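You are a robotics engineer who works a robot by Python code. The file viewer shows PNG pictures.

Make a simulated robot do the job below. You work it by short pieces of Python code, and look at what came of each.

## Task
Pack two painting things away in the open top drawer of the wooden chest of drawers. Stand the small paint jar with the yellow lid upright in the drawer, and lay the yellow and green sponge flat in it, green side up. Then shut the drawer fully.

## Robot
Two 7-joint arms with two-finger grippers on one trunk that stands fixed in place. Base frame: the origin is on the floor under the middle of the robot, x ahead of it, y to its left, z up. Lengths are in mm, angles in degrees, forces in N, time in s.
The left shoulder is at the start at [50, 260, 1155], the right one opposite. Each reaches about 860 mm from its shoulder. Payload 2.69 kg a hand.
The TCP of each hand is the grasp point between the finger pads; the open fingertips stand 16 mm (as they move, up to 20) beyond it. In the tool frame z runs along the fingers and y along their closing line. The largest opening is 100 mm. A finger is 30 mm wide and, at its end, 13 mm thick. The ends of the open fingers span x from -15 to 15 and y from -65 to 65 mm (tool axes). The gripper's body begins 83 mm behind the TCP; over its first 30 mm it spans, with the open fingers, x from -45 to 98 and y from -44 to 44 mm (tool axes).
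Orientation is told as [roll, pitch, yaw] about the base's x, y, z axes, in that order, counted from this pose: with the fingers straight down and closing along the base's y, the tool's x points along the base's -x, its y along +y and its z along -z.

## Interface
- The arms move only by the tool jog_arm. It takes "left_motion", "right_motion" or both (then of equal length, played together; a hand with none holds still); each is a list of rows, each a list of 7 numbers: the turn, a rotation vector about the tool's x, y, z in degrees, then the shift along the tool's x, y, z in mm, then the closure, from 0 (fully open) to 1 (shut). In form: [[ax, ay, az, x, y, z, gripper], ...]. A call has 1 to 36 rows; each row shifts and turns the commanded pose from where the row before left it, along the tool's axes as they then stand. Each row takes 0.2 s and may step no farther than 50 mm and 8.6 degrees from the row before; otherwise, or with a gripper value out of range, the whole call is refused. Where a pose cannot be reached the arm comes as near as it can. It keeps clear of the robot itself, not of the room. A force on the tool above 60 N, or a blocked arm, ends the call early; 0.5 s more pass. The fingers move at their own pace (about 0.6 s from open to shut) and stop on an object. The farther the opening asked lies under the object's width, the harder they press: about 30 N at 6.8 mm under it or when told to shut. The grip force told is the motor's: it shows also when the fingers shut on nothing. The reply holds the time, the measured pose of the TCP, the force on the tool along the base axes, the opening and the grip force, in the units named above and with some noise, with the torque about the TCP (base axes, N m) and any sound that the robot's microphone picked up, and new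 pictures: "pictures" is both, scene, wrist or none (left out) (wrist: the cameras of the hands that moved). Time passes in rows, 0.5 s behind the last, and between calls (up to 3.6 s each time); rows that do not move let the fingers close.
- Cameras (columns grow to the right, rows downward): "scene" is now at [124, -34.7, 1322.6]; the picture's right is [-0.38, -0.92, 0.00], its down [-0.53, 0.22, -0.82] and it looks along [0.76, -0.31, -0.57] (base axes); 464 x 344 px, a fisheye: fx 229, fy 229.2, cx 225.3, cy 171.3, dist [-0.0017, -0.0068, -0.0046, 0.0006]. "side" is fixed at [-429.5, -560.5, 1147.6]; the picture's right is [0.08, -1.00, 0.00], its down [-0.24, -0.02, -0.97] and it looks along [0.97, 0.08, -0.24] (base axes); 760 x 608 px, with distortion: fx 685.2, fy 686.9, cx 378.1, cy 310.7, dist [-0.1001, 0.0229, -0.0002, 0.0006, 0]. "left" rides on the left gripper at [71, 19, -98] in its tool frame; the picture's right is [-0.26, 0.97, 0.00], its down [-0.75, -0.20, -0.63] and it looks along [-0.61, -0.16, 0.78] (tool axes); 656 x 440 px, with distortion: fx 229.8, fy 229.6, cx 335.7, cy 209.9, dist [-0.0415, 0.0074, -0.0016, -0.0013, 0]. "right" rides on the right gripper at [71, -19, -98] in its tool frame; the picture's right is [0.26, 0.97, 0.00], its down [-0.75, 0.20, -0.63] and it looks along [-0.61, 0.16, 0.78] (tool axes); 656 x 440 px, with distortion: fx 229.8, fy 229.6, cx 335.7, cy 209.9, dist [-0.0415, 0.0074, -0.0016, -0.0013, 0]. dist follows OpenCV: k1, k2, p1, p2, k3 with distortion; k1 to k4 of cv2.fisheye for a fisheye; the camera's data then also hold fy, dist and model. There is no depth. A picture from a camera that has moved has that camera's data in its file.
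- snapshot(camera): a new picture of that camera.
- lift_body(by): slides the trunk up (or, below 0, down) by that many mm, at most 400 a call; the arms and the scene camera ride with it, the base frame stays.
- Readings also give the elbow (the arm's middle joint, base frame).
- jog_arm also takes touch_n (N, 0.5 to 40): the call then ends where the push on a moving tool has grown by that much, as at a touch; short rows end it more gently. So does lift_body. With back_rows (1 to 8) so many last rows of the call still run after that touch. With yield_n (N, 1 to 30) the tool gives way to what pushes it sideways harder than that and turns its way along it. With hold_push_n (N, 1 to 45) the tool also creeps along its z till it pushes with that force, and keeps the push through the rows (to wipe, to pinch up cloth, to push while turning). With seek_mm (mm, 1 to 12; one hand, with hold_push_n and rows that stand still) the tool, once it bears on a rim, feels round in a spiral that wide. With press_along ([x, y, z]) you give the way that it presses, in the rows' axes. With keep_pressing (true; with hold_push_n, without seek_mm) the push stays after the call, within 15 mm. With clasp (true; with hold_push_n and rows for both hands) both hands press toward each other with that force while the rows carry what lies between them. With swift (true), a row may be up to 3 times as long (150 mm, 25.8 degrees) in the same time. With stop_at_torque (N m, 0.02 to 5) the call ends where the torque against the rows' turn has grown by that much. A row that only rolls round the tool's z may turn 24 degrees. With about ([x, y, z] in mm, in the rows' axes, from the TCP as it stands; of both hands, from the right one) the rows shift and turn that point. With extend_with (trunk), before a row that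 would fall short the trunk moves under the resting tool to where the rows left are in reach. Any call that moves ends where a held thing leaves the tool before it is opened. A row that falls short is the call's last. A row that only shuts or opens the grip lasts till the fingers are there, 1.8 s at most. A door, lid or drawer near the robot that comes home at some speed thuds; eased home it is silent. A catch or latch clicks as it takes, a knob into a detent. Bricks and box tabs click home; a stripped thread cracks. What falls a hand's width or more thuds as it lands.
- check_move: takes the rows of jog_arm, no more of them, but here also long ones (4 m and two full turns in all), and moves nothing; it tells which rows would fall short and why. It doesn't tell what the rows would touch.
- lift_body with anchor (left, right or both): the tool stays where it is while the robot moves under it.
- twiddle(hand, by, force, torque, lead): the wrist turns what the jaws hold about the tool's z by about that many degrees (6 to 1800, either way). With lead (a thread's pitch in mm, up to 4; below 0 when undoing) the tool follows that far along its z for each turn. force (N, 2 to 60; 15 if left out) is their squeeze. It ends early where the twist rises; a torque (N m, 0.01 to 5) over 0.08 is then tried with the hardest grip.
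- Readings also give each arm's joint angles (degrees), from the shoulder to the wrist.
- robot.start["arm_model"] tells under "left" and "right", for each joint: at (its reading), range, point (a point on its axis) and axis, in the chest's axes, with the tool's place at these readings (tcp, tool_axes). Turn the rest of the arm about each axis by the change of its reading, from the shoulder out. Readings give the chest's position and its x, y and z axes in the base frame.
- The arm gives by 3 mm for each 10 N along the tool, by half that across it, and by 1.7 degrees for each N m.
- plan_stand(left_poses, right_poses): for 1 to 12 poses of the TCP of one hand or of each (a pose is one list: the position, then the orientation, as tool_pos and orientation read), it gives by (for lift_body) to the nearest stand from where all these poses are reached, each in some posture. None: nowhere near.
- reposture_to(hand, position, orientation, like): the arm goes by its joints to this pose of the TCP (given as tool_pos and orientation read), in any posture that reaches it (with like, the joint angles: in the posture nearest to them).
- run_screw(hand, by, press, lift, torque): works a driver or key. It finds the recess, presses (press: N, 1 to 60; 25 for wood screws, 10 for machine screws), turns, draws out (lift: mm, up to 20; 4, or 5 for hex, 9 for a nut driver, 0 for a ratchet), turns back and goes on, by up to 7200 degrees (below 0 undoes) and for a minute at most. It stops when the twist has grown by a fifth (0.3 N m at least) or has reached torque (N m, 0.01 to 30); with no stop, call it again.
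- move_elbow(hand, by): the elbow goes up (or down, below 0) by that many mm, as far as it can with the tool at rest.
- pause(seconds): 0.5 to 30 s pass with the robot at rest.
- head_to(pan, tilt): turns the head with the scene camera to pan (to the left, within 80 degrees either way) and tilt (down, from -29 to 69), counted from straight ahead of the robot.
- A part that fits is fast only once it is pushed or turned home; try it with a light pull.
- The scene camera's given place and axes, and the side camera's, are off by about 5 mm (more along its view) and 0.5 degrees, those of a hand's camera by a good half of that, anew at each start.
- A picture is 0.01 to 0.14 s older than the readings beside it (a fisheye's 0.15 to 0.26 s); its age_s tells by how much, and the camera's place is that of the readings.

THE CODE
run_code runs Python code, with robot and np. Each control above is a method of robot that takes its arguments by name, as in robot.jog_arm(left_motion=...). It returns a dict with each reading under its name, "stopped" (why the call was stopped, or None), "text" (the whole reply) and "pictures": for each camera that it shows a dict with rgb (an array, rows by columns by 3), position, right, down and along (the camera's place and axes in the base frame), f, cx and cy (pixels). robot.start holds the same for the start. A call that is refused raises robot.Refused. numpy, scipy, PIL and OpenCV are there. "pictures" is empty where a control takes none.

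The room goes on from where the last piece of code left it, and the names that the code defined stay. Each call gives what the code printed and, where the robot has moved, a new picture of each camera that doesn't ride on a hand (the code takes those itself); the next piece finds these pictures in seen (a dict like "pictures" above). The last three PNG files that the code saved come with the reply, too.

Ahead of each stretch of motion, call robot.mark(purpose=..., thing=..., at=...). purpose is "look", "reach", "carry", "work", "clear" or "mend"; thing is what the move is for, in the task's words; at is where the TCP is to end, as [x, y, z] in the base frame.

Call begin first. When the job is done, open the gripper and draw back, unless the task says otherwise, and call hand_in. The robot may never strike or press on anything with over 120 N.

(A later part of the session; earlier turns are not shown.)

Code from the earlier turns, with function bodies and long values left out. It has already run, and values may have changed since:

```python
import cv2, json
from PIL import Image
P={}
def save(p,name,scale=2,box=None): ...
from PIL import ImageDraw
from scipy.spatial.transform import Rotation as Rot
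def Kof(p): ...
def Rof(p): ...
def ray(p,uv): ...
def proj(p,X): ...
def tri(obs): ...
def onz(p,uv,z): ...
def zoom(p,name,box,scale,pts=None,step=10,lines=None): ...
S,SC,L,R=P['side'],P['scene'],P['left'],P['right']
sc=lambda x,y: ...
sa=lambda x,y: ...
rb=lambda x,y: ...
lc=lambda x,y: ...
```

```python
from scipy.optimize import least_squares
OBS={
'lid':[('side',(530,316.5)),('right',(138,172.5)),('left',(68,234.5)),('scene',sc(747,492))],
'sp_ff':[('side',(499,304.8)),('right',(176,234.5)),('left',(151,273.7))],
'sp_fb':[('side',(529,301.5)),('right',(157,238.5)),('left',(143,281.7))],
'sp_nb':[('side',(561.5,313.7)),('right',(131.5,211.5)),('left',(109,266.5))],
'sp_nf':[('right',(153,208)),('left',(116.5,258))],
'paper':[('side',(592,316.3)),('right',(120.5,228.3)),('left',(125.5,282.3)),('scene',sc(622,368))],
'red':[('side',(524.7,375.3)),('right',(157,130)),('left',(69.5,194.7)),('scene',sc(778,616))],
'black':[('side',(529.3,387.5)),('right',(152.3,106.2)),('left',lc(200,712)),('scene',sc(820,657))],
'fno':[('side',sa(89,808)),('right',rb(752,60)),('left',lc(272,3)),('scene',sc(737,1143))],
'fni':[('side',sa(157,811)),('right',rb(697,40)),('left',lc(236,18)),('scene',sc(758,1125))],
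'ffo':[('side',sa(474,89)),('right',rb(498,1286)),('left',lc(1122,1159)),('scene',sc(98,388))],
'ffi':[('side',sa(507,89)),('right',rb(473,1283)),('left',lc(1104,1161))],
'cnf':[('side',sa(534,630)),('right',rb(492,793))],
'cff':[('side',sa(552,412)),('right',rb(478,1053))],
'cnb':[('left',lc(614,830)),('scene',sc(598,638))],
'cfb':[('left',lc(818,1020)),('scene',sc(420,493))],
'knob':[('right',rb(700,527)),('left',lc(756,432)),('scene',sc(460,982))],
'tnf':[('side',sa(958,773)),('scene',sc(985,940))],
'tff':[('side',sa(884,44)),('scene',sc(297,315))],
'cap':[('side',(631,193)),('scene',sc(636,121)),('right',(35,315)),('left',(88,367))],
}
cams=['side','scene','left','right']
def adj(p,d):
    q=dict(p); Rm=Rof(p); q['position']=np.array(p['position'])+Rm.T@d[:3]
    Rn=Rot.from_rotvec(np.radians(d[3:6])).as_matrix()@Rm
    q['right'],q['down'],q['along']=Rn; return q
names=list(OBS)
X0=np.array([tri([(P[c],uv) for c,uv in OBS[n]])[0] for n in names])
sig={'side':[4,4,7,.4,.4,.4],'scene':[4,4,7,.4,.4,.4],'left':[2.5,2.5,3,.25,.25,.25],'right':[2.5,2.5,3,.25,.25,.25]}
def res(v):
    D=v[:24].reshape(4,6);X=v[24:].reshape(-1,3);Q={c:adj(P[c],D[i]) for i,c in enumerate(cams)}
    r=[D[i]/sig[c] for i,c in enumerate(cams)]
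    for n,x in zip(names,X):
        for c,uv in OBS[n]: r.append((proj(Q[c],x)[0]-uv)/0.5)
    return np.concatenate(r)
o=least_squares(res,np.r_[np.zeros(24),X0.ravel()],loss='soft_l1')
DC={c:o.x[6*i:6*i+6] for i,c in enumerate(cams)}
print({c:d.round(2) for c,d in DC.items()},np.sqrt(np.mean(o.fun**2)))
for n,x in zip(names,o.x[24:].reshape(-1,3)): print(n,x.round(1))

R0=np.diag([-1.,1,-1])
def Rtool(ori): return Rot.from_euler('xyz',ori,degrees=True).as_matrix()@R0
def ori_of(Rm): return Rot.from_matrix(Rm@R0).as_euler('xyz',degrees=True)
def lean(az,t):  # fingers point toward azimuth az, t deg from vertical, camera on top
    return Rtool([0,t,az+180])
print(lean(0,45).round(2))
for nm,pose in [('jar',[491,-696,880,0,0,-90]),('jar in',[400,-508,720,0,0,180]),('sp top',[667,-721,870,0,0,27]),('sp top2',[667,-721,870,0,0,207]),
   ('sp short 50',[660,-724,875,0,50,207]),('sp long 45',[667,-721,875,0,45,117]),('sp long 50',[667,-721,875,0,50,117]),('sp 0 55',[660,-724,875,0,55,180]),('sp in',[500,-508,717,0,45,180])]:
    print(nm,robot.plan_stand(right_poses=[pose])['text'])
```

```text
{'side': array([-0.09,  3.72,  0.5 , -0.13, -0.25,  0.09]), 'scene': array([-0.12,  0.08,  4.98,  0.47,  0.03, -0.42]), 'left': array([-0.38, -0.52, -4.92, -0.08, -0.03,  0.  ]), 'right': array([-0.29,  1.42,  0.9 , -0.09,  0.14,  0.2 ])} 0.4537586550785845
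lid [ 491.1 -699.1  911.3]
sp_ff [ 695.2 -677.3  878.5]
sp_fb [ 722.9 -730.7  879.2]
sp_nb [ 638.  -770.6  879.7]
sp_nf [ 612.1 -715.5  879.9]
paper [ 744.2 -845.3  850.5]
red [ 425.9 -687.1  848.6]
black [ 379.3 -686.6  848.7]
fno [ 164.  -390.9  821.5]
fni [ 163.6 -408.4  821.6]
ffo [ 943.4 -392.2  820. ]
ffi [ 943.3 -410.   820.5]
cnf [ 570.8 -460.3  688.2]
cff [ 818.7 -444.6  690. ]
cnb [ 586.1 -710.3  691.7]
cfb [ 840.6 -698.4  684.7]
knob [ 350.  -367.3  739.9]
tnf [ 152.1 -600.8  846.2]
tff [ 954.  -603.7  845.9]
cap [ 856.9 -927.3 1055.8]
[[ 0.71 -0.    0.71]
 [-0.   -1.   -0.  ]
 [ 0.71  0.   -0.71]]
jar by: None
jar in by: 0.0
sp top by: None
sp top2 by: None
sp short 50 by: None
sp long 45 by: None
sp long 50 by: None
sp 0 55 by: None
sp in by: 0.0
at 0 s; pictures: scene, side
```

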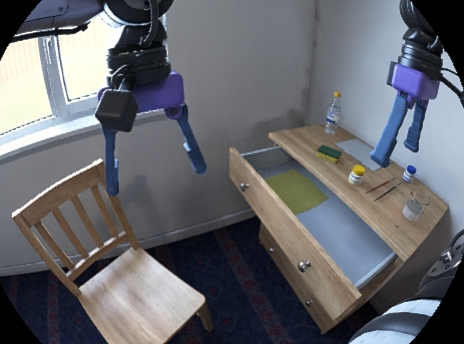

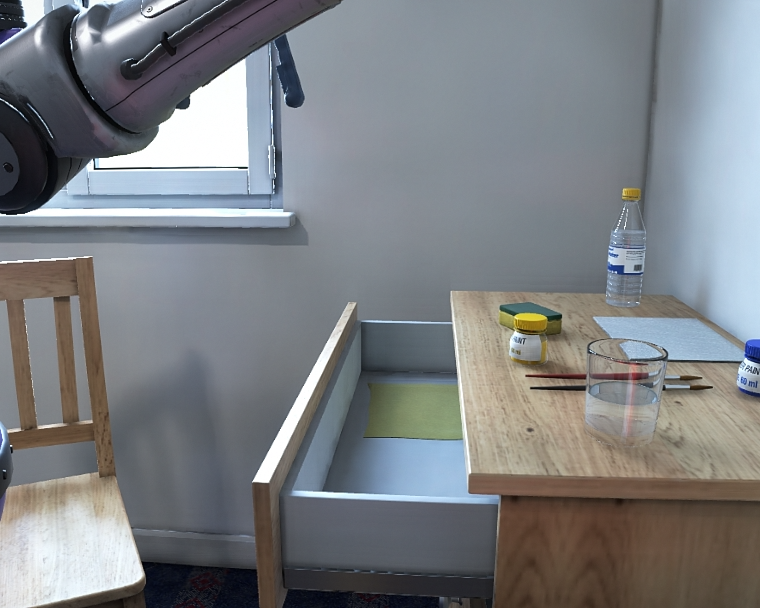

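```python
last=robot.start
def cur(): return np.array(last['right_tool_pos'],float),Rtool(last['right_orientation'])
def rows_from(poses,start=None):
    p,Rm=start if start is not None else cur(); rows=[]
    for q,Q,g in poses:
        q=np.array(q,float)
        rows.append([*np.degrees(Rot.from_matrix(Rm.T@Q).as_rotvec()).tolist(),*(Rm.T@(q-p)).tolist(),float(g)]); p,Rm=q,Q
    return rows
def chk(poses,start=None):
    r=robot.check_move(right_motion=rows_from(poses,start)); return r
r=chk([([491,-698,1000],Rtool([0,0,-90]),0),([491,-698,880],Rtool([0,0,-90]),0)])
print(r)
for t in [0,5,10,15,20,25,30]:
    print('jar',t,robot.plan_stand(right_poses=[[491,-698,880,0,t,135]])['text'])
for t in [45,50,55,60,65,70,80]:
    print('sp',t,[robot.plan_stand(right_poses=[[667,-723,875,0,t,az+180]])['text'] for az in (-65,-37,0)])
    print(chk([([491,-698,1000],Rtool([0,0,-90]),0),([600,-650,950],lean(-65,t),0),([667,-723,875],lean(-65,t),0)])['text'])
```

```text
{'stopped': None, 'text': 'right hand would fall short: row 2 (row 2: joint 1 at its end (1 is at the shoulder); short by 26.0 mm and 0.0 degrees; another posture of the arm reaches the last pose; with extend_with the robot looks for a place from which the rows are in reach)', 'right hand would fall short': 'row 2 (row 2: joint 1 at its end (1 is at the shoulder); short by 26.0 mm and 0.0 degrees; another posture of the arm reaches the last pose; with extend_with the robot looks for a place from which the rows are in reach)', 'pictures': {}}
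jar 0 by: None
jar 5 by: 0.0
jar 10 by: 0.0
jar 15 by: 0.0
jar 20 by: -100.0
jar 25 by: -100.0
jar 30 by: -100.0
sp 45 ['by: None', 'by: None', 'by: None']
right hand would fall short: row 3 (row 3: joint 1, 2 at its end (1 is at the shoulder); short by 86.0 mm and 0.0 degrees; the last pose is in reach with the trunk moved by -100.0 mm; with extend_with the robot looks for a place from which the rows are in reach)
sp 50 ['by: None', 'by: -100.0', 'by: None']
right hand would fall short: row 3 (row 3: joint 1, 2 at its end (1 is at the shoulder); short by 86.0 mm and 0.0 degrees; the last pose is in reach with the trunk moved by -50.0 mm; with extend_with the robot looks for a place from which the rows are in reach)
sp 55 ['by: None', 'by: -100.0', 'by: None']
right hand would fall short: row 3 (row 3: joint 1, 2 at its end (1 is at the shoulder); short by 89.0 mm and 0.0 degrees; another posture of the arm reaches the last pose; with extend_with the robot looks for a place from which the rows are in reach)
sp 60 ['by: None', 'by: -100.0', 'by: None']
right hand would fall short: row 3 (row 3: joint 1, 2 at its end (1 is at the shoulder); short by 94.0 mm and 0.0 degrees; another posture of the arm reaches the last pose; with extend_with the robot looks for a place from which the rows are in reach)
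sp 65 ['by: -200.0', 'by: -200.0', 'by: None']
right hand would fall short: row 3 (row 3: joint 1, 2 at its end (1 is at the shoulder); short by 102.0 mm and 0.0 degrees; another posture of the arm reaches the last pose; with extend_with the robot looks for a place from which the rows are in reach)
sp 70 ['by: -200.0', 'by: -200.0', 'by: None']
right hand would fall short: row 3 (row 3: joint 1, 2 at its end (1 is at the shoulder); short by 111.0 mm and 0.0 degrees; another posture of the arm reaches the last pose; with extend_with the robot looks for a place from which the rows are in reach)
sp 80 ['by: -200.0', 'by: -200.0', 'by: None']
right hand would fall short: row 2, 3 (row 2: joint 1, 2 at its end (1 is at the shoulder); short by 5.0 mm and 5.0 degrees; another posture of the arm reaches the last pose; with extend_with the robot looks for a place from which the rows are in reach)
at 0 s; pictures: scene, side
```

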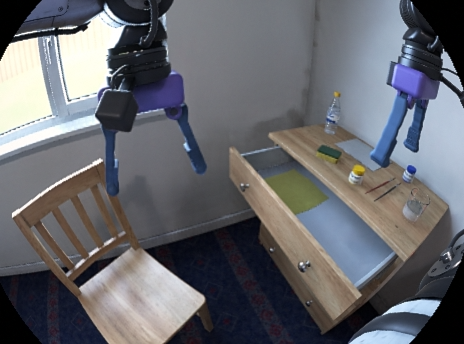

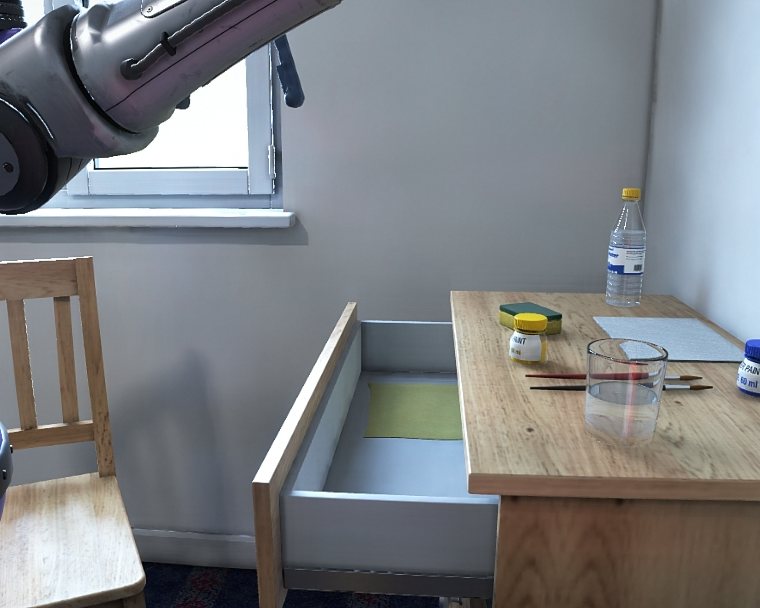

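```python
AM=robot.start['arm_model']['right']
def fk(q,chest=np.array([0,0,1154.6])):
    Rm=np.eye(3);t=np.zeros(3);pts=[]
    for i in range(7):
        p=np.array(AM['point'][i]);a=np.array(AM['axis'][i]);a=a/np.linalg.norm(a)
        pts.append(Rm@p+t+chest)
        Ri=Rot.from_rotvec(a*np.radians(q[i]-AM['at'][i])).as_matrix()
        t=t+Rm@(p-Ri@p);Rm=Rm@Ri
    return Rm@np.array(AM['tcp'])+t+chest,Rm@np.array(AM['tool_axes']).T,np.array(pts)
lo,hi=np.array(AM['range']).T
def ik(p,Rm,q0,cz=1154.6,w=0.02):
    ch=np.array([0,0,cz]);q0=np.clip(np.array(q0,float),lo+.1,hi-.1)
    def f(q):
        a,B,_=fk(q,ch); return np.r_[a-p,3*np.degrees(Rot.from_matrix(B@Rm.T).as_rotvec()),w*(q-q0)]
    o=least_squares(f,q0,bounds=(lo,hi)); return o.x,np.linalg.norm(o.fun[:6])
for j1 in (50,70,90,110,130):
    q,e=ik(np.array([485,-690,1000.]),lean(-60,15),[j1,65,100-j1,45,0,60,0],w=np.array([.2,.01,.01,.01,.01,.01,.01]))
    print(q.round(),round(e,1),fk(q)[2][3].round())
def toolray(p,uv,pos,Rm):
    o,d=ray(p,uv); return Rm.T@(o-pos),Rm.T@d
pos,Rm=cur()
for uv in [(245,152),(244,183),(241,189),(240,225),(228,136),(411,222),(412,257),(420,260),(438,188),(424,245)]:
    o,d=toolray(R,uv,pos,Rm); print(uv,[(o+d*(x-o[0])/d[0]).round(1).tolist() for x in (15,-15)])
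zoom(R,'a.png',(180,120,480,320),4.5,step=20)
zoom(SC,'b.png',(85,60,225,205),8,step=20)
zoom(R,'c.png',(495,280,656,440),7,step=20)
```

```text
[ 56.  32.  31.  68. 164. 113.   8.] 0.1 [ 288. -443. 1016.]
[ 71.  18.  55.  68. 129. 102.  -9.] 0.0 [ 345. -376. 1062.]
[ 90.  10.  82.  68.  97.  83. -18.] 0.0 [ 371. -338. 1158.]
[110.  12. 109.  68.  67.  63. -15.] 0.0 [ 352. -348. 1257.]
[130.  24. 137.  68.  20.  47.   5.] 0.0 [ 287. -408. 1331.]
(245, 152) [[15.0, -48.0, 1.1], [-15.0, -63.6, 55.0]]
(244, 183) [[15.0, -41.1, -23.0], [-15.0, -53.1, 17.9]]
(241, 189) [[15.0, -41.0, -27.2], [-15.0, -52.8, 11.5]]
(240, 225) [[15.0, -35.6, -45.5], [-15.0, -44.6, -16.8]]
(228, 136) [[15.0, -60.0, 13.1], [-15.0, -82.1, 73.6]]
(411, 222) [[15.0, 29.4, -25.6], [-15.0, 55.6, 13.9]]
(412, 257) [[15.0, 24.2, -45.9], [-15.0, 47.6, -17.3]]
(420, 260) [[15.0, 27.2, -46.6], [-15.0, 52.1, -18.5]]
(438, 188) [[15.0, 57.3, 11.6], [-15.0, 98.5, 71.2]]
(424, 245) [[15.0, 31.5, -38.4], [-15.0, 58.8, -5.9]]
at 0 s; pictures: a.png, b.png, c.png
```

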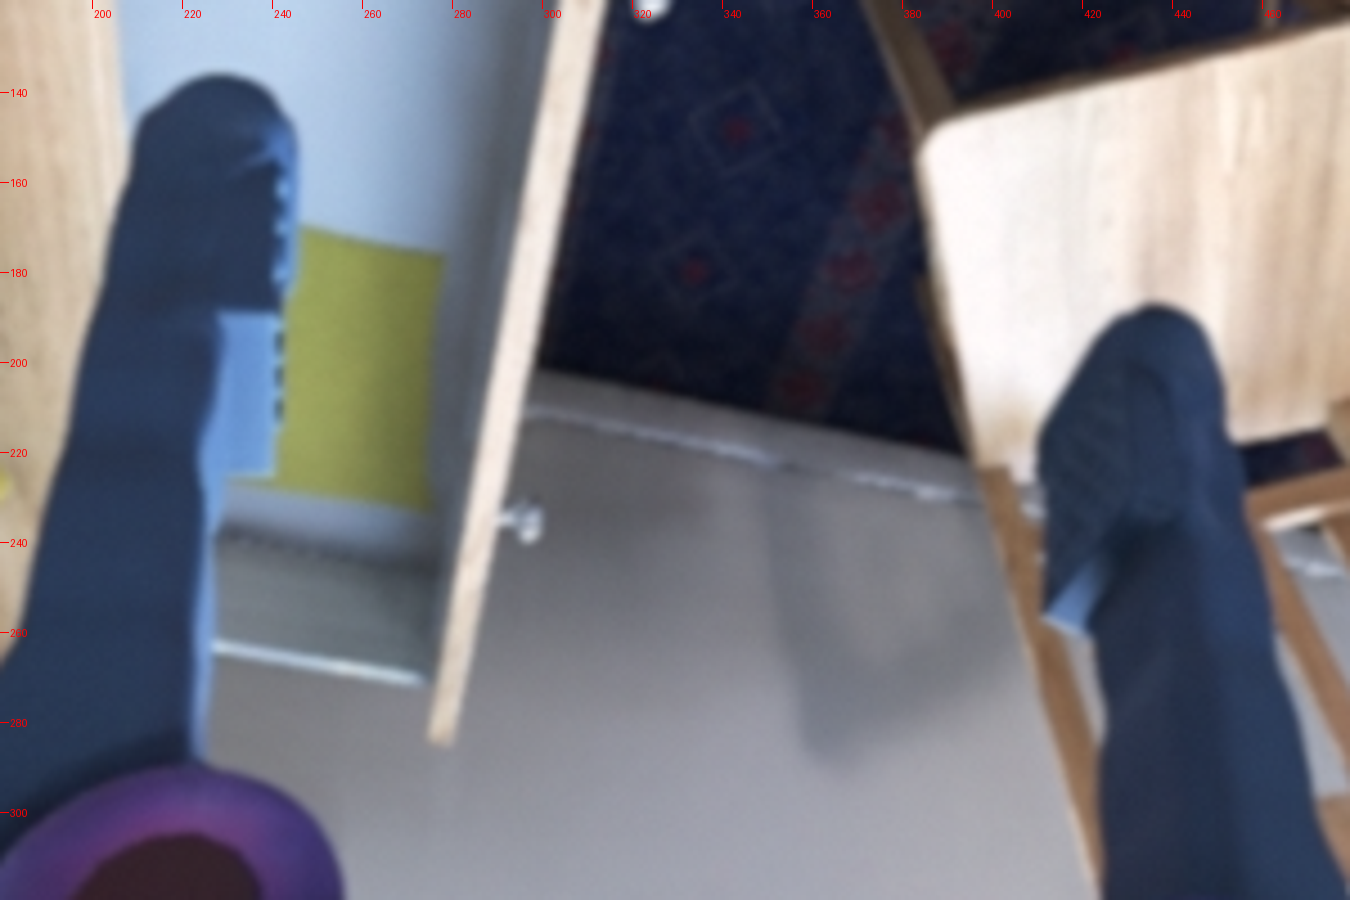

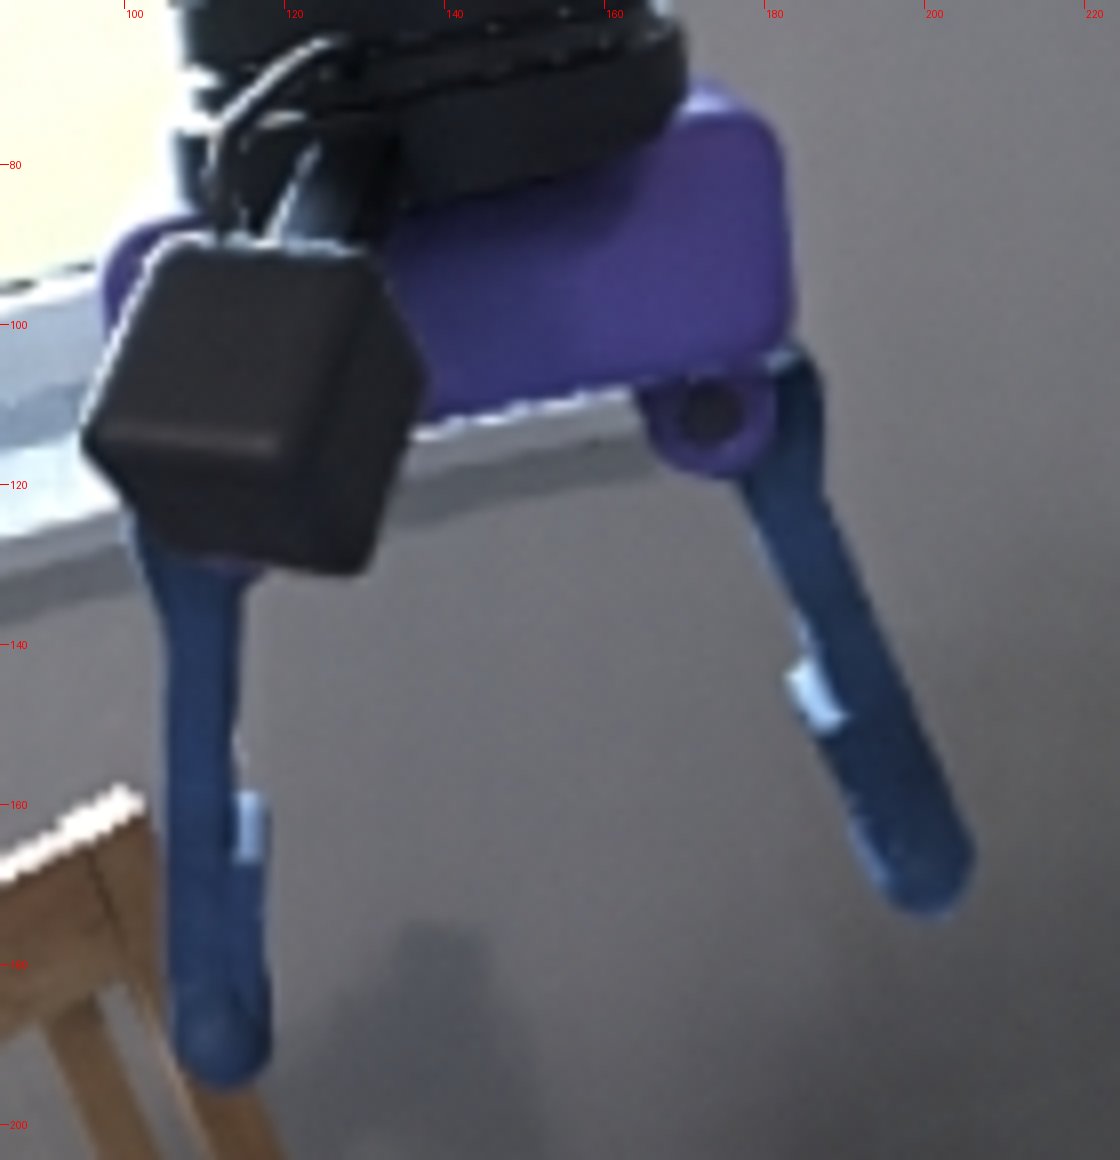

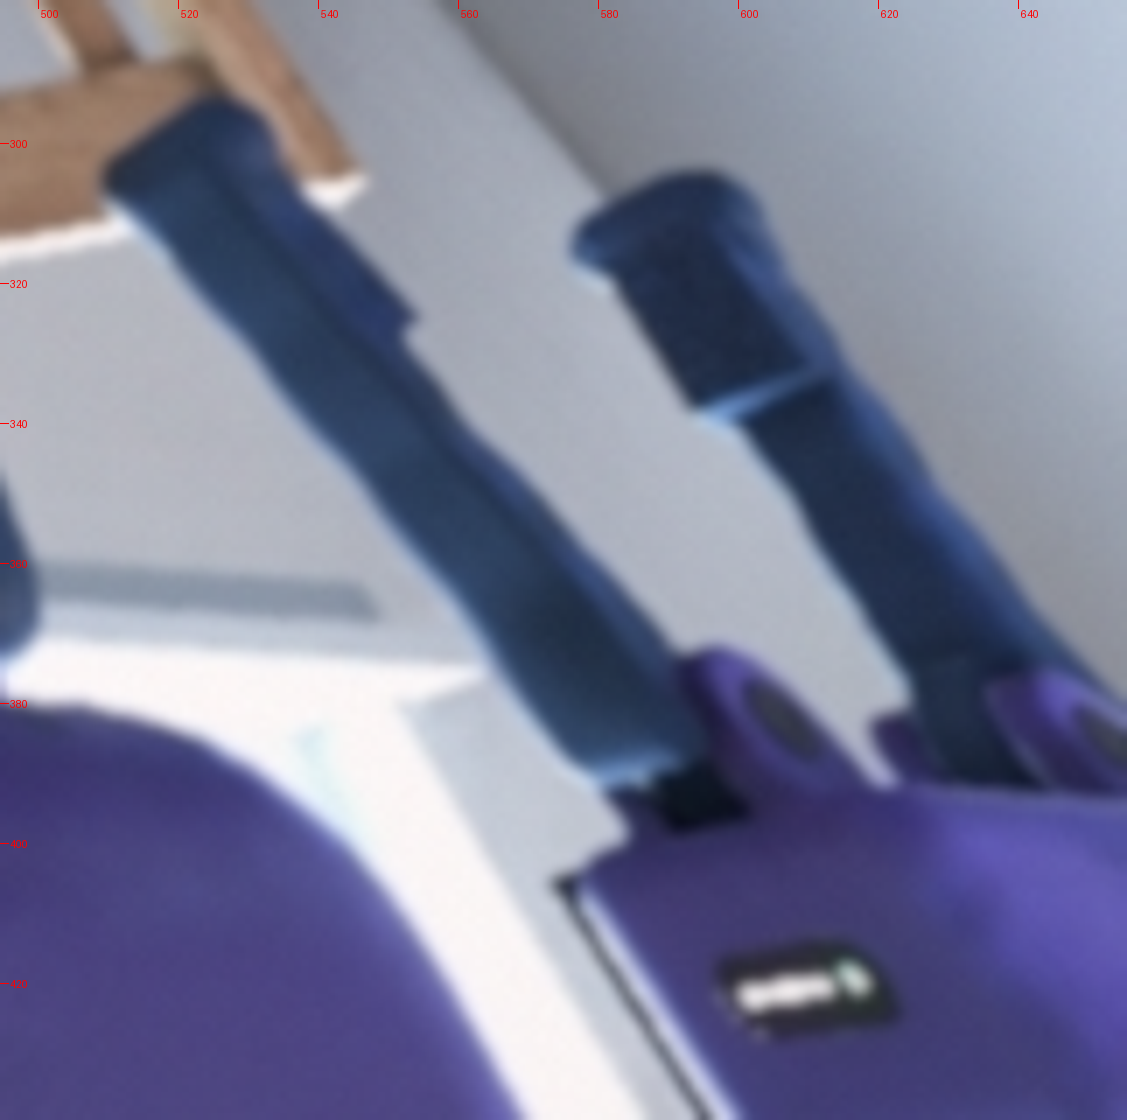

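```python
q0=np.array(last['right_joint angles'])
pre=np.array([484,-696,1000.]);Rj=lean(-25,10)
for j1 in (90,110,125,140,155):
    q,e=ik(pre,Rj,[j1,70,-100,55,-60,70,-30],w=np.array([.2,.01,.01,.01,.01,.01,.01]))
    print('pre',q.round(),round(e,1),fk(q)[2][3].round())
    if j1 in (110,140):
        for s in np.linspace(0,1,9):
            a,B,pts=fk(q0+(q-q0)*s); print('    ',a.round(),B[:,2].round(2),pts[3].round())
    qq=q
    for nm,p,Rm,cz in [('jar',[491,-699,878],Rj,1035),('up',[480,-690,940],Rj,1035),('over',[320,-510,930],lean(0,10),1035),('in',[320,-510,718],lean(0,10),1035),('sp',[647,-730,874],lean(-3,52),1035),('spin',[485,-510,714],lean(0,52),1035),('push0',[480,-340,770],lean(-90,50),1035),('push1',[480,-585,770],lean(-90,50),1035)]:
        qq,e=ik(np.array(p,float),Rm,qq,cz); print('  ',nm,qq.round(),round(e,1),fk(qq,np.array([0,0,cz]))[2][3].round())
```

```text
pre [ 90.  75. -81.  60. -96.  88.   9.] 0.0 [ 153. -574. 1158.]
   jar [ 90.  74. -81.  57. -96.  88.   8.] 0.0 [ 161. -571. 1038.]
   up [ 97.  74. -79.  59. -99.  97.   9.] 0.0 [ 157. -572. 1052.]
   over [ 99. 104. -79. 121. -85.  99.  17.] 0.0 [ -10. -585. 1029.]
   in [  84.  103. -107.  120. -104.   60.   20.] 0.0 [  -5. -586. 1035.]
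   sp [ 79.  62. -74.  32. -67.  45. -41.] 0.1 [ 220. -542. 1008.]
   spin [ 62.  89. -97. 107.   8. -18. -97.] 0.1 [  71. -590. 1021.]
   push0 [  87.   37. -109.   98.   62. -115.  -28.] 0.0 [ 326. -441. 1013.]
   push1 [  91.   64. -115.   92.   47.  -94.  -54.] 0.0 [ 212. -548. 1031.]
pre [ 110.   75. -109.   60.  -87.   83.    9.] 0.0 [ 150. -574. 1184.]
     [ 253. -366. 1193.] [ 0.  0. -1.] [  17. -557. 1296.]
     [ 290. -412. 1191.] [ 0.09  0.16 -0.98] [   7. -570. 1261.]
     [ 326. -461. 1174.] [ 0.18  0.27 -0.95] [  10. -580. 1226.]
     [ 361. -506. 1143.] [ 0.23  0.33 -0.92] [  22. -587. 1196.]
     [ 395. -544. 1102.] [ 0.26  0.35 -0.9 ] [  44. -590. 1173.]
     [ 428. -576. 1058.] [ 0.26  0.32 -0.91] [  70. -590. 1160.]
     [ 455. -607. 1021.] [ 0.24  0.24 -0.94] [  99. -587. 1157.]
     [ 475. -645.  999.] [ 0.2   0.11 -0.97] [ 127. -581. 1166.]
     [ 484. -696. 1000.] [ 0.16 -0.07 -0.98] [ 150. -574. 1184.]
   jar [ 109.   73. -109.   57.  -86.   82.    8.] 0.0 [ 159. -571. 1066.]
   up [ 117.   74. -107.   59.  -90.   91.    9.] 0.0 [ 151. -572. 1079.]
   over [121. 104. -97. 121. -87. 104.  18.] 0.0 [ 1.000e+00 -5.850e+02  1.003e+03]
   in [ 108.  106. -126.  120. -107.   67.   18.] 0.0 [ -18. -582. 1000.]
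   sp [ 84.  62. -86.  32. -58.  43. -42.] 0.1 [ 220. -543. 1018.]
   spin [  70.   89. -106.  107.    7.  -18.  -97.] 0.1 [  71. -590. 1021.]
   push0 [  87.   37. -109.   98.   62. -115.  -28.] 0.0 [ 326. -441. 1013.]
   push1 [  91.   64. -115.   92.   47.  -94.  -54.] 0.0 [ 212. -548. 1031.]
pre [ 125.   72. -132.   60.  -79.   78.    8.] 0.0 [ 151. -570. 1209.]
   jar [ 123.   71. -132.   57.  -77.   77.    7.] 0.0 [ 161. -567. 1091.]
   up [ 132.   71. -131.   59.  -81.   86.    9.] 0.0 [ 148. -568. 1105.]
   over [ 137.  105. -110.  121.  -90.  108.   18.] 0.0 [  11. -584.  982.]
   in [ 129.  112. -140.  120. -111.   76.   15.] 0.0 [ -29. -570.  952.]
   sp [ 87.  62. -94.  32. -52.  41. -44.] 0.1 [ 220. -543. 1025.]
   spin [  76.   89. -112.  107.    7.  -18.  -97.] 0.1 [  72. -590. 1022.]
   push0 [  87.   37. -109.   98.   62. -115.  -28.] 0.0 [ 326. -441. 1013.]
   push1 [  91.   64. -115.   92.   47.  -94.  -54.] 0.0 [ 212. -548. 1031.]
pre [ 133.   69. -147.   60.  -71.   74.    7.] 0.1 [ 154. -565. 1229.]
     [ 253. -366. 1193.] [ 0.  0. -1.] [  17. -557. 1296.]
     [ 288. -408. 1182.] [ 0.07  0.22 -0.97] [   5. -572. 1254.]
     [ 326. -449. 1154.] [ 0.13  0.38 -0.91] [  10. -583. 1214.]
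     [ 367. -480. 1112.] [ 0.17  0.48 -0.86] [  29. -589. 1182.]
     [ 409. -501. 1063.] [ 0.19  0.51 -0.84] [  58. -590. 1162.]
     [ 446. -521. 1017.] [ 0.18  0.48 -0.86] [  91. -588. 1157.]
     [ 474. -554.  982.] [ 0.17  0.37 -0.91] [ 121. -583. 1168.]
     [ 489. -611.  973.] [ 0.16  0.18 -0.97] [ 144. -575. 1193.]
     [ 484. -696. 1000.] [ 0.16 -0.07 -0.98] [ 154. -565. 1229.]
   jar [ 130.   68. -146.   57.  -69.   73.    6.] 0.0 [ 164. -561. 1110.]
   up [ 140.   68. -146.   59.  -73.   82.    8.] 0.0 [ 148. -562. 1127.]
   over [ 146.  106. -117.  121.  -91.  111.   18.] 0.0 [  17. -583.  970.]
   in [ 138.  117. -145.  120. -114.   82.   12.] 0.0 [ -32. -559.  920.]
   sp [ 88.  62. -96.  32. -50.  41. -44.] 0.1 [ 220. -543. 1027.]
   spin [  77.   89. -113.  107.    7.  -18.  -96.] 0.1 [  72. -590. 1022.]
   push0 [  87.   37. -109.   98.   62. -115.  -28.] 0.0 [ 326. -441. 1013.]
   push1 [  91.   64. -115.   92.   47.  -94.  -54.] 0.0 [ 212. -548. 1031.]
pre [ 133.   69. -147.   60.  -71.   74.    7.] 0.4 [ 153. -565. 1229.]
   jar [ 130.   68. -146.   57.  -69.   73.    6.] 0.0 [ 164. -561. 1110.]
   up [ 140.   68. -146.   59.  -73.   82.    8.] 0.0 [ 148. -562. 1127.]
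   over [ 146.  106. -117.  121.  -91.  111.   18.] 0.0 [  17. -583.  970.]
   in [ 138.  117. -145.  120. -114.   82.   12.] 0.0 [ -32. -559.  920.]
   sp [ 88.  62. -96.  32. -50.  41. -44.] 0.1 [ 220. -543. 1027.]
   spin [  77.   89. -113.  107.    7.  -18.  -96.] 0.1 [  72. -590. 1022.]
   push0 [  87.   37. -109.   98.   62. -115.  -28.] 0.0 [ 326. -441. 1013.]
   push1 [  91.   64. -115.   92.   47.  -94.  -54.] 0.0 [ 212. -548. 1031.]
at 0 s; pictures: none, as the robot has not moved
```

```python
def rep(r):
    global last
    last=r
    print({k:r[k] for k in r if k.startswith('right_') or k in ('stopped','time','chest position') or 'sound' in k})
Rj=lean(-25,10); G=np.array([491,-699,876.]); pre=G-Rj[:,2]*92
robot.mark(purpose='reach',thing='small paint jar with the yellow lid',at=G.tolist())
r=robot.reposture_to(hand='right',position=pre.tolist(),orientation=ori_of(Rj).tolist(),like=[85,75,-78,62,-98,85,9]); rep(r)
print(r['text'])
W1=robot.snapshot(camera='right')['pictures']['right']
def circ(c,rad,z): return [[c[0]+rad*np.cos(a),c[1]+rad*np.sin(a),z] for a in np.linspace(0,2*np.pi,49)]
zoom(W1,'a.png',(0,0,656,440),2,step=50,lines=[circ(G,22.5,911),circ(G,26,850)])
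```

```text
{'stopped': None, 'time': 3.5, 'right_tool_pos': [478.3, -692.3, 966.9], 'right_orientation': [0.1, 9.9, 154.9], 'right_contact_force': [0.0, 0.1, 0.3], 'right_moment': [0.02, 0.04, -0.01], 'right_width': 99.9, 'right_grip_force': 0.0, 'right_joint angles': [80.9, 77.4, -75.1, 63.2, -96.3, 84.6, 10.5], 'right_elbow': [141.3, -578.9, 1147.8], 'chest position': [0.3, 0.3, 1154.8]}
time: 3.5
left_tool_pos: [376.2, -41.5, 1161.1]
left_orientation: [-0.1, -0.1, 0.0]
left_contact_force: [0.6, -1.0, -0.3]
left_moment: [0.02, 0.01, 0.01]
left_width: 100.0
left_grip_force: 0.0
left_joint angles: [139.5, 3.3, -108.8, 89.4, -39.6, 80.8, -106.9]
left_elbow: [271.2, 260.3, 1400.1]
right_tool_pos: [478.3, -692.3, 966.9]
right_orientation: [0.1, 9.9, 154.9]
right_contact_force: [0.0, 0.1, 0.3]
right_moment: [0.02, 0.04, -0.01]
right_width: 99.9
right_grip_force: 0.0
right_joint angles: [80.9, 77.4, -75.1, 63.2, -96.3, 84.6, 10.5]
right_elbow: [141.3, -578.9, 1147.8]
trunk travel left (down, up): [-213.0, 110.0]
chest position: [0.3, 0.3, 1154.8]
chest axes: [[1.0, 0.0, 0.0], [0.0, 1.0, -0.0001], [0.0, 0.0001, 1.0]]
head pan, tilt: [-22.4, 35.0]
at 4 s; pictures: scene, side, a.png
```

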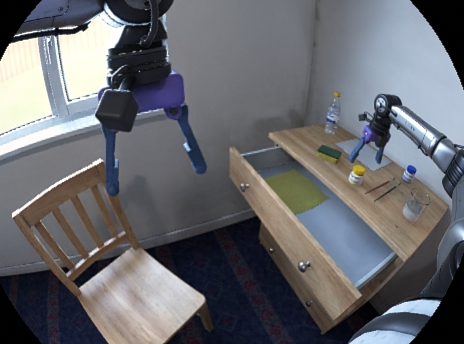

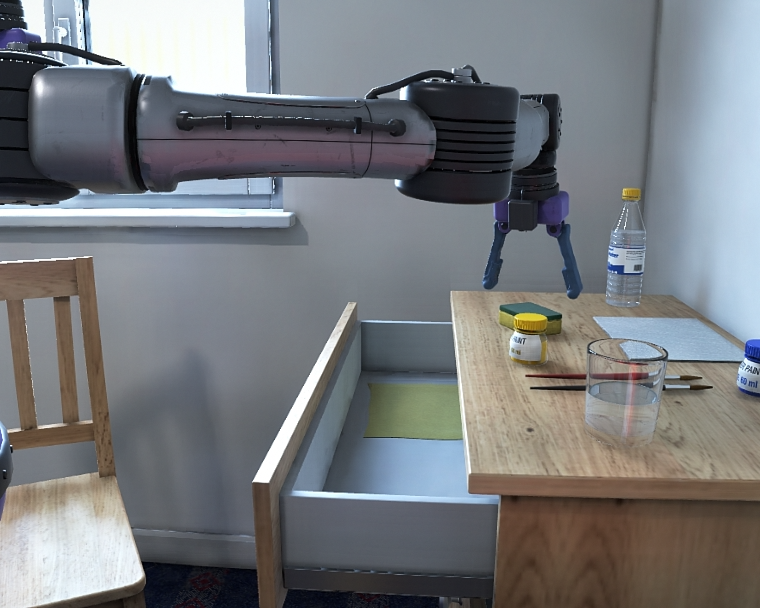

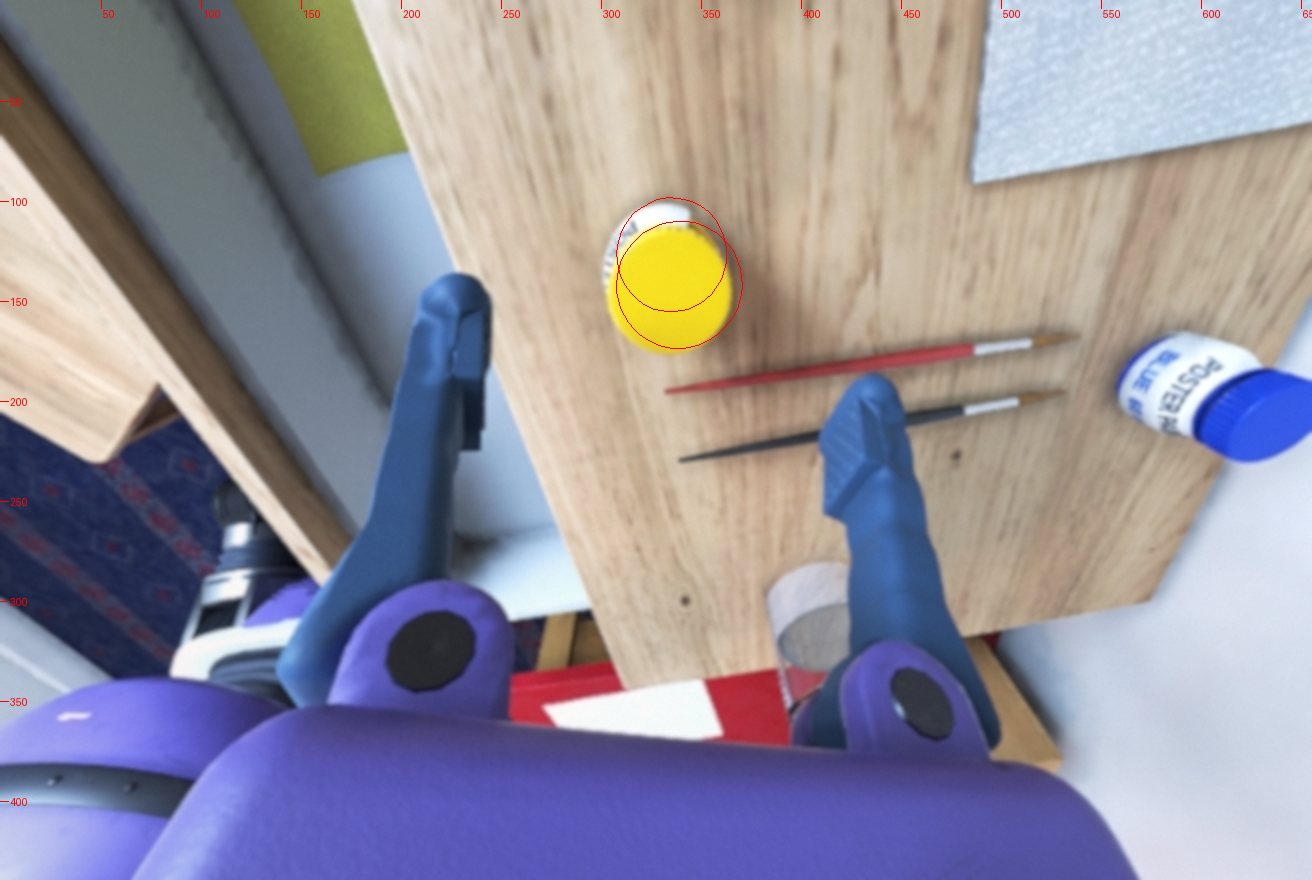

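```python
h=lambda x,y:(x/2-.5,y/2-.5)
P['W1']=W1; CAM={'side':'side','scene':'scene','left':'left','right':'right','W1':'right'}
OBS['lid'].append(('W1',h(670,290)));OBS['red'].append(('W1',h(666,392)));OBS['black'].append(('W1',h(679,460)));OBS['cnf'].append(('W1',h(318,178)));OBS['tnf'].append(('W1',h(622,689)))
def bundle(show=None):
    global DC,XX
    names=list(OBS);X0=np.array([tri([(P[c],uv) for c,uv in OBS[n]])[0] for n in names])
    def res(v):
        D=v[:24].reshape(4,6);X=v[24:].reshape(-1,3);Q={c:adj(P[c],D[cams.index(CAM[c])]) for c in CAM}
        r=[D[i]/sig[c] for i,c in enumerate(cams)]
        for n,x in zip(names,X):
            for c,uv in OBS[n]: r.append((proj(Q[c],x)[0]-uv)/(0.9 if c[0]=='W' else 0.5))
        return np.concatenate(r)
    o=least_squares(res,np.r_[np.zeros(24),X0.ravel()],loss='soft_l1')
    DC={c:o.x[6*i:6*i+6] for i,c in enumerate(cams)};XX=dict(zip(names,o.x[24:].reshape(-1,3)))
    print({c:d.round(2).tolist() for c,d in DC.items()},np.sqrt(np.mean(o.fun**2)))
    for n in (show or names): print(n,XX[n].round(1))
bundle()
print(onz(adj(W1,DC['right']),h(670,290),XX['lid'][2]),onz(W1,h(670,290),XX['lid'][2]))
from scipy.spatial.transform import Slerp
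from scipy.ndimage import gaussian_filter1d
def path(wps,start=None,g0=0,v=42,w=7.5,blend=15,nmin=3):
    # wps: (pos,R,grip); corners are rounded, speed eases in and out
    p0,Q0=start if start is not None else cur()
    Ps=np.array([p0]+[np.array(a[0],float) for a in wps]);Rs=Rot.from_matrix([Q0]+[a[1] for a in wps]);Gs=[g0]+[a[2] for a in wps]
    ds=[max(np.linalg.norm(Ps[i+1]-Ps[i]),np.degrees((Rs[i].inv()*Rs[i+1]).magnitude())*v/w,1e-3) for i in range(len(wps))]
    s=np.r_[0,np.cumsum(ds)];u=np.linspace(0,s[-1],max(int(s[-1]),20)+1)
    X=np.array([np.interp(u,s,Ps[:,k]) for k in range(3)]).T
    if len(wps)>1:
        Xp=np.r_[2*X[0]-X[:0:-1],X,2*X[-1]-X[-2::-1]];X=gaussian_filter1d(Xp,blend,axis=0,mode='nearest')[len(X)-1:2*len(X)-1]
    n=nmin
    while True:
        k=np.arange(n)+.5;sp=np.minimum(1,np.minimum(k/2,(n-k)/2.5))
        if s[-1]/sp.sum()*sp.max()<=v:break
        n+=1
    ss=np.minimum(np.cumsum(sp)/sp.sum()*s[-1],s[-1]);sl=Slerp(s,Rs)
    return [(np.array([np.interp(a,u,X[:,k]) for k in range(3)]),sl(a).as_matrix(),float(np.interp(a,s,Gs))) for a in ss]
Rd=lean(0,10)
plan=[([490,-696,876],Rj,0),([485,-690,920],Rj,1),([340,-510,920],Rd,1),([315,-510,820],Rd,1),([315,-510,716],Rd,1),([315,-510,800],Rd,0),([380,-510,900],lean(0,20),0),([520,-650,930],lean(0,45),0),([590,-720,925],lean(-3,52),0),([647,-730,874],lean(-3,52),0)]
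print(chk(plan)['text'])
```

```text
{'side': [-1.38, 1.08, 6.13, -0.12, -0.16, 0.02], 'scene': [0.6, -0.35, 6.75, 0.53, 0.02, -0.36], 'left': [-1.65, -0.15, -4.58, -0.18, -0.0, 0.03], 'right': [0.53, 1.03, 2.4, -0.09, 0.1, 0.27]} 0.5208735749477063
lid [ 489.9 -695.2  913.5]
sp_ff [ 691.  -672.6  881.4]
sp_fb [ 718.4 -725.5  882. ]
sp_nb [ 634.4 -765.2  882.5]
sp_nf [ 608.8 -710.5  882.8]
paper [ 739.7 -839.   853.6]
red [ 423.7 -682.6  852.2]
black [ 377.9 -682.2  852.2]
fno [ 164.5 -389.4  825.5]
fni [ 164.2 -406.7  825.6]
ffo [ 935.8 -389.8  823.9]
ffi [ 935.8 -407.4  824.3]
cnf [ 566.6 -457.4  693.9]
cff [ 811.9 -441.8  695.4]
cnb [ 582.7 -705.5  696.4]
cfb [ 834.6 -693.4  689.3]
knob [ 348.9 -366.3  743.4]
tnf [ 152.5 -597.3  850. ]
tff [ 946.8 -599.3  849.2]
cap [ 851.8 -920.4 1056.7]
[ 490.4 -695.3  913.5] [ 491.9 -695.5  913.5]
every row is in reach
at 4 s; pictures: scene, side
```

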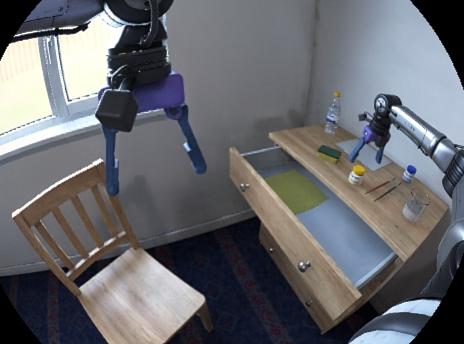

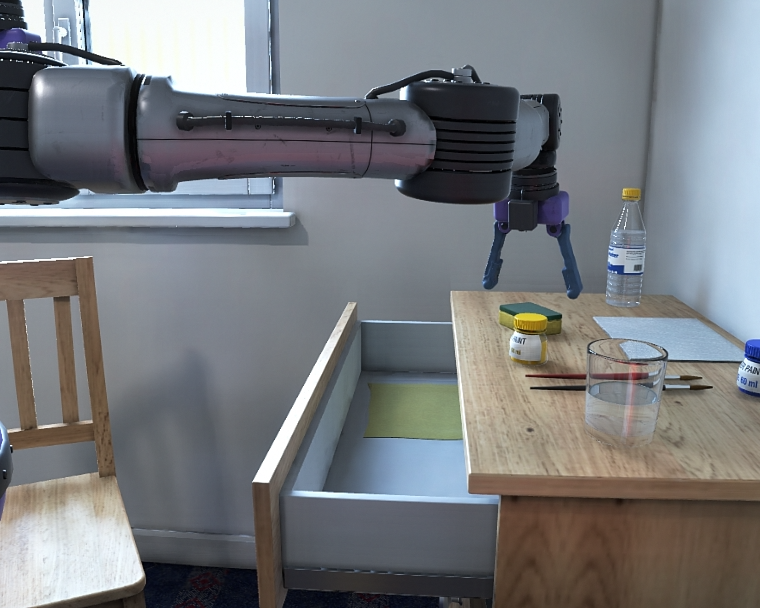

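```python
G=np.array([490.5,-695.3,880.])
ps=path([(G,Rj,0.15)],v=28)
ps+=[(G,Rj,0.6)]
robot.mark(purpose='reach',thing='small paint jar with the yellow lid',at=G.tolist())
r=robot.jog_arm(right_motion=rows_from(ps),pictures='wrist'); rep(r)
W2=r['pictures']['right']; save(W2,'a.png',2)
```

```text
{'stopped': None, 'time': 5.8, 'right_tool_pos': [489.9, -696.0, 880.1], 'right_orientation': [0.0, 10.0, 155.0], 'right_contact_force': [-0.2, 0.3, -0.3], 'right_moment': [0.0, -0.01, -0.02], 'right_width': 51.7, 'right_grip_force': 30.3, 'right_joint angles': [71.2, 73.4, -77.2, 57.4, -93.2, 72.7, 8.8], 'right_elbow': [160.8, -570.6, 1122.3], 'chest position': [0.3, 0.2, 1154.7]}
at 6 s; pictures: scene, side, a.png
```

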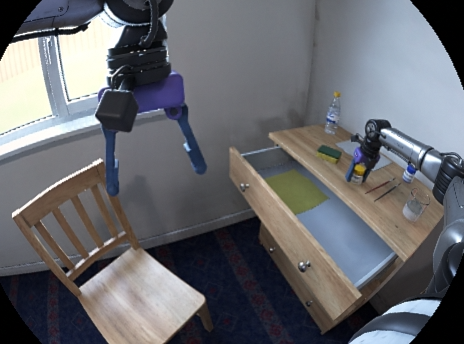

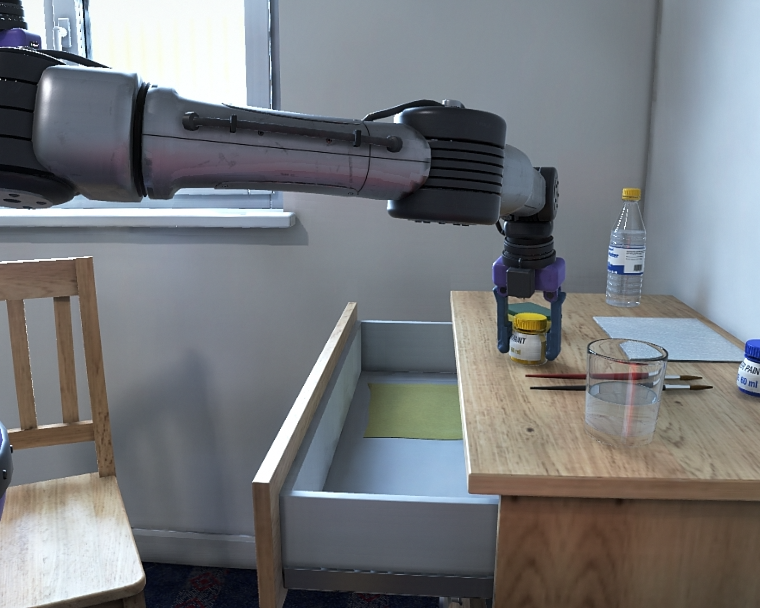

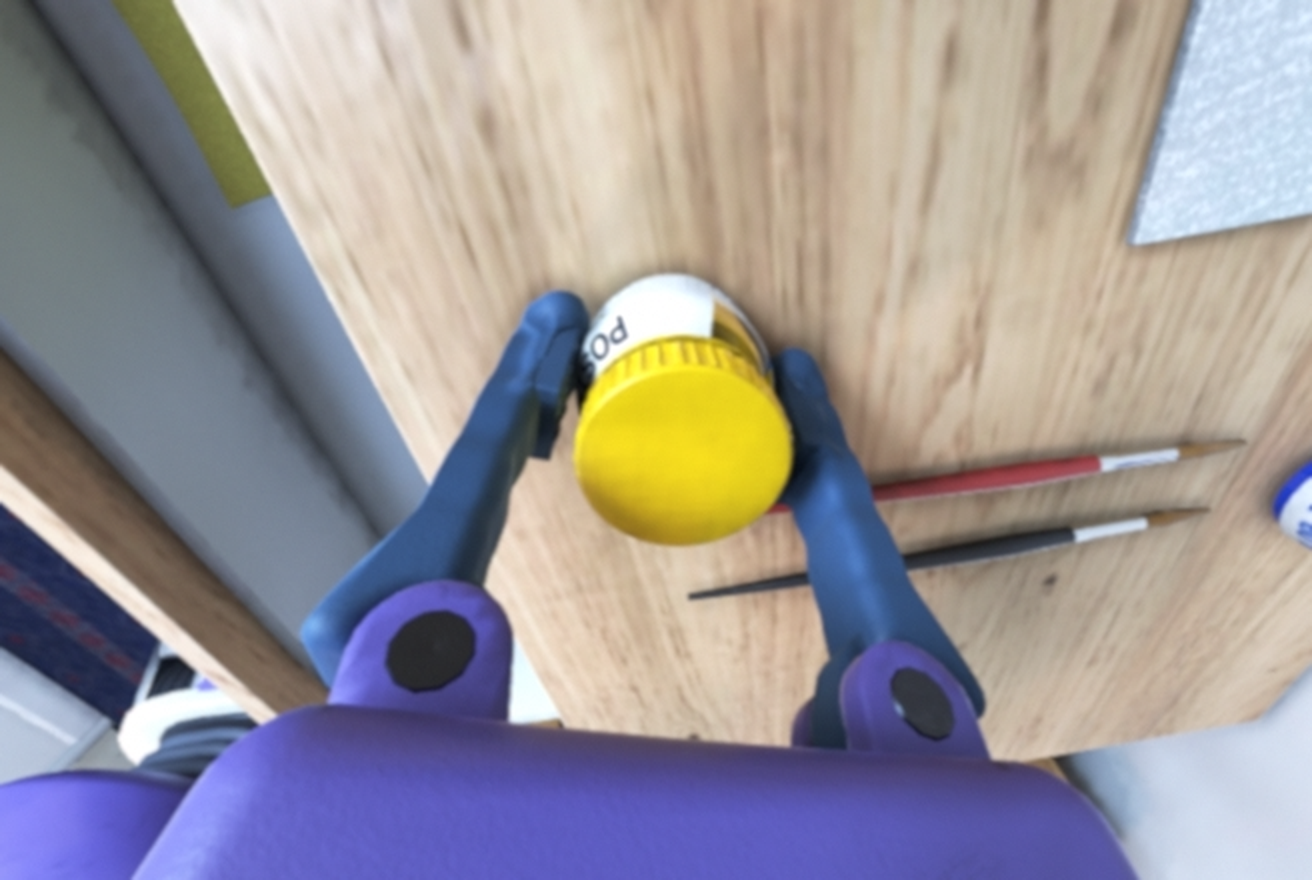

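```python
J=np.array([315,-508,722.])
ps=path([([484,-688,925],Rj,.6),([350,-508,915],Rd,.6),([315,-508,810],Rd,.6),([315,-508,736],Rd,.6)],g0=.6,v=40)
print(len(ps),chk(ps)['text'])
robot.mark(purpose='carry',thing='small paint jar with the yellow lid',at=J.tolist())
r=robot.jog_arm(right_motion=rows_from(ps)); rep(r)
if r['stopped'] is None and np.linalg.norm(np.array(r['right_tool_pos'])-[315,-508,736])<5:
    p,Q=cur()
    ps=[(p-[0,0,d],Q,.6) for d in (4,8,11,13,15,17,19,21,23,25)]
    r=robot.jog_arm(right_motion=rows_from(ps),touch_n=3,pictures='wrist'); rep(r)
    W3=r['pictures']['right']; save(W3,'a.png',2)
```

```text
14 every row is in reach
{'stopped': None, 'time': 9.0, 'right_tool_pos': [313.1, -506.9, 733.0], 'right_orientation': [0.0, 9.9, 179.9], 'right_contact_force': [-0.2, 0.3, -0.9], 'right_moment': [0.02, 0.01, -0.01], 'right_width': 51.7, 'right_grip_force': 30.4, 'right_joint angles': [55.2, 92.5, -98.9, 111.0, -113.8, 40.3, 29.6], 'right_elbow': [53.2, -590.5, 1150.2], 'chest position': [1.3, 0.1, 1154.9]}
{'stopped': "stopped in row 6 (right hand): the force on the tool changed by as much as was asked; the commanded pose now lies on the row's line, as far along as the tool got", 'time': 10.7, 'right_tool_pos': [314.0, -507.2, 721.0], 'right_orientation': [0.0, 10.0, 179.9], 'right_contact_force': [-0.2, 0.5, 0.8], 'right_moment': [0.01, 0.02, 0.05], 'right_width': 51.7, 'right_grip_force': 30.0, 'right_joint angles': [54.1, 90.6, -99.5, 109.3, -115.0, 38.7, 30.9], 'right_elbow': [64.3, -589.4, 1141.9], 'chest position': [1.2, 0.3, 1154.8]}
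at 11 s; pictures: scene, side, a.png
```

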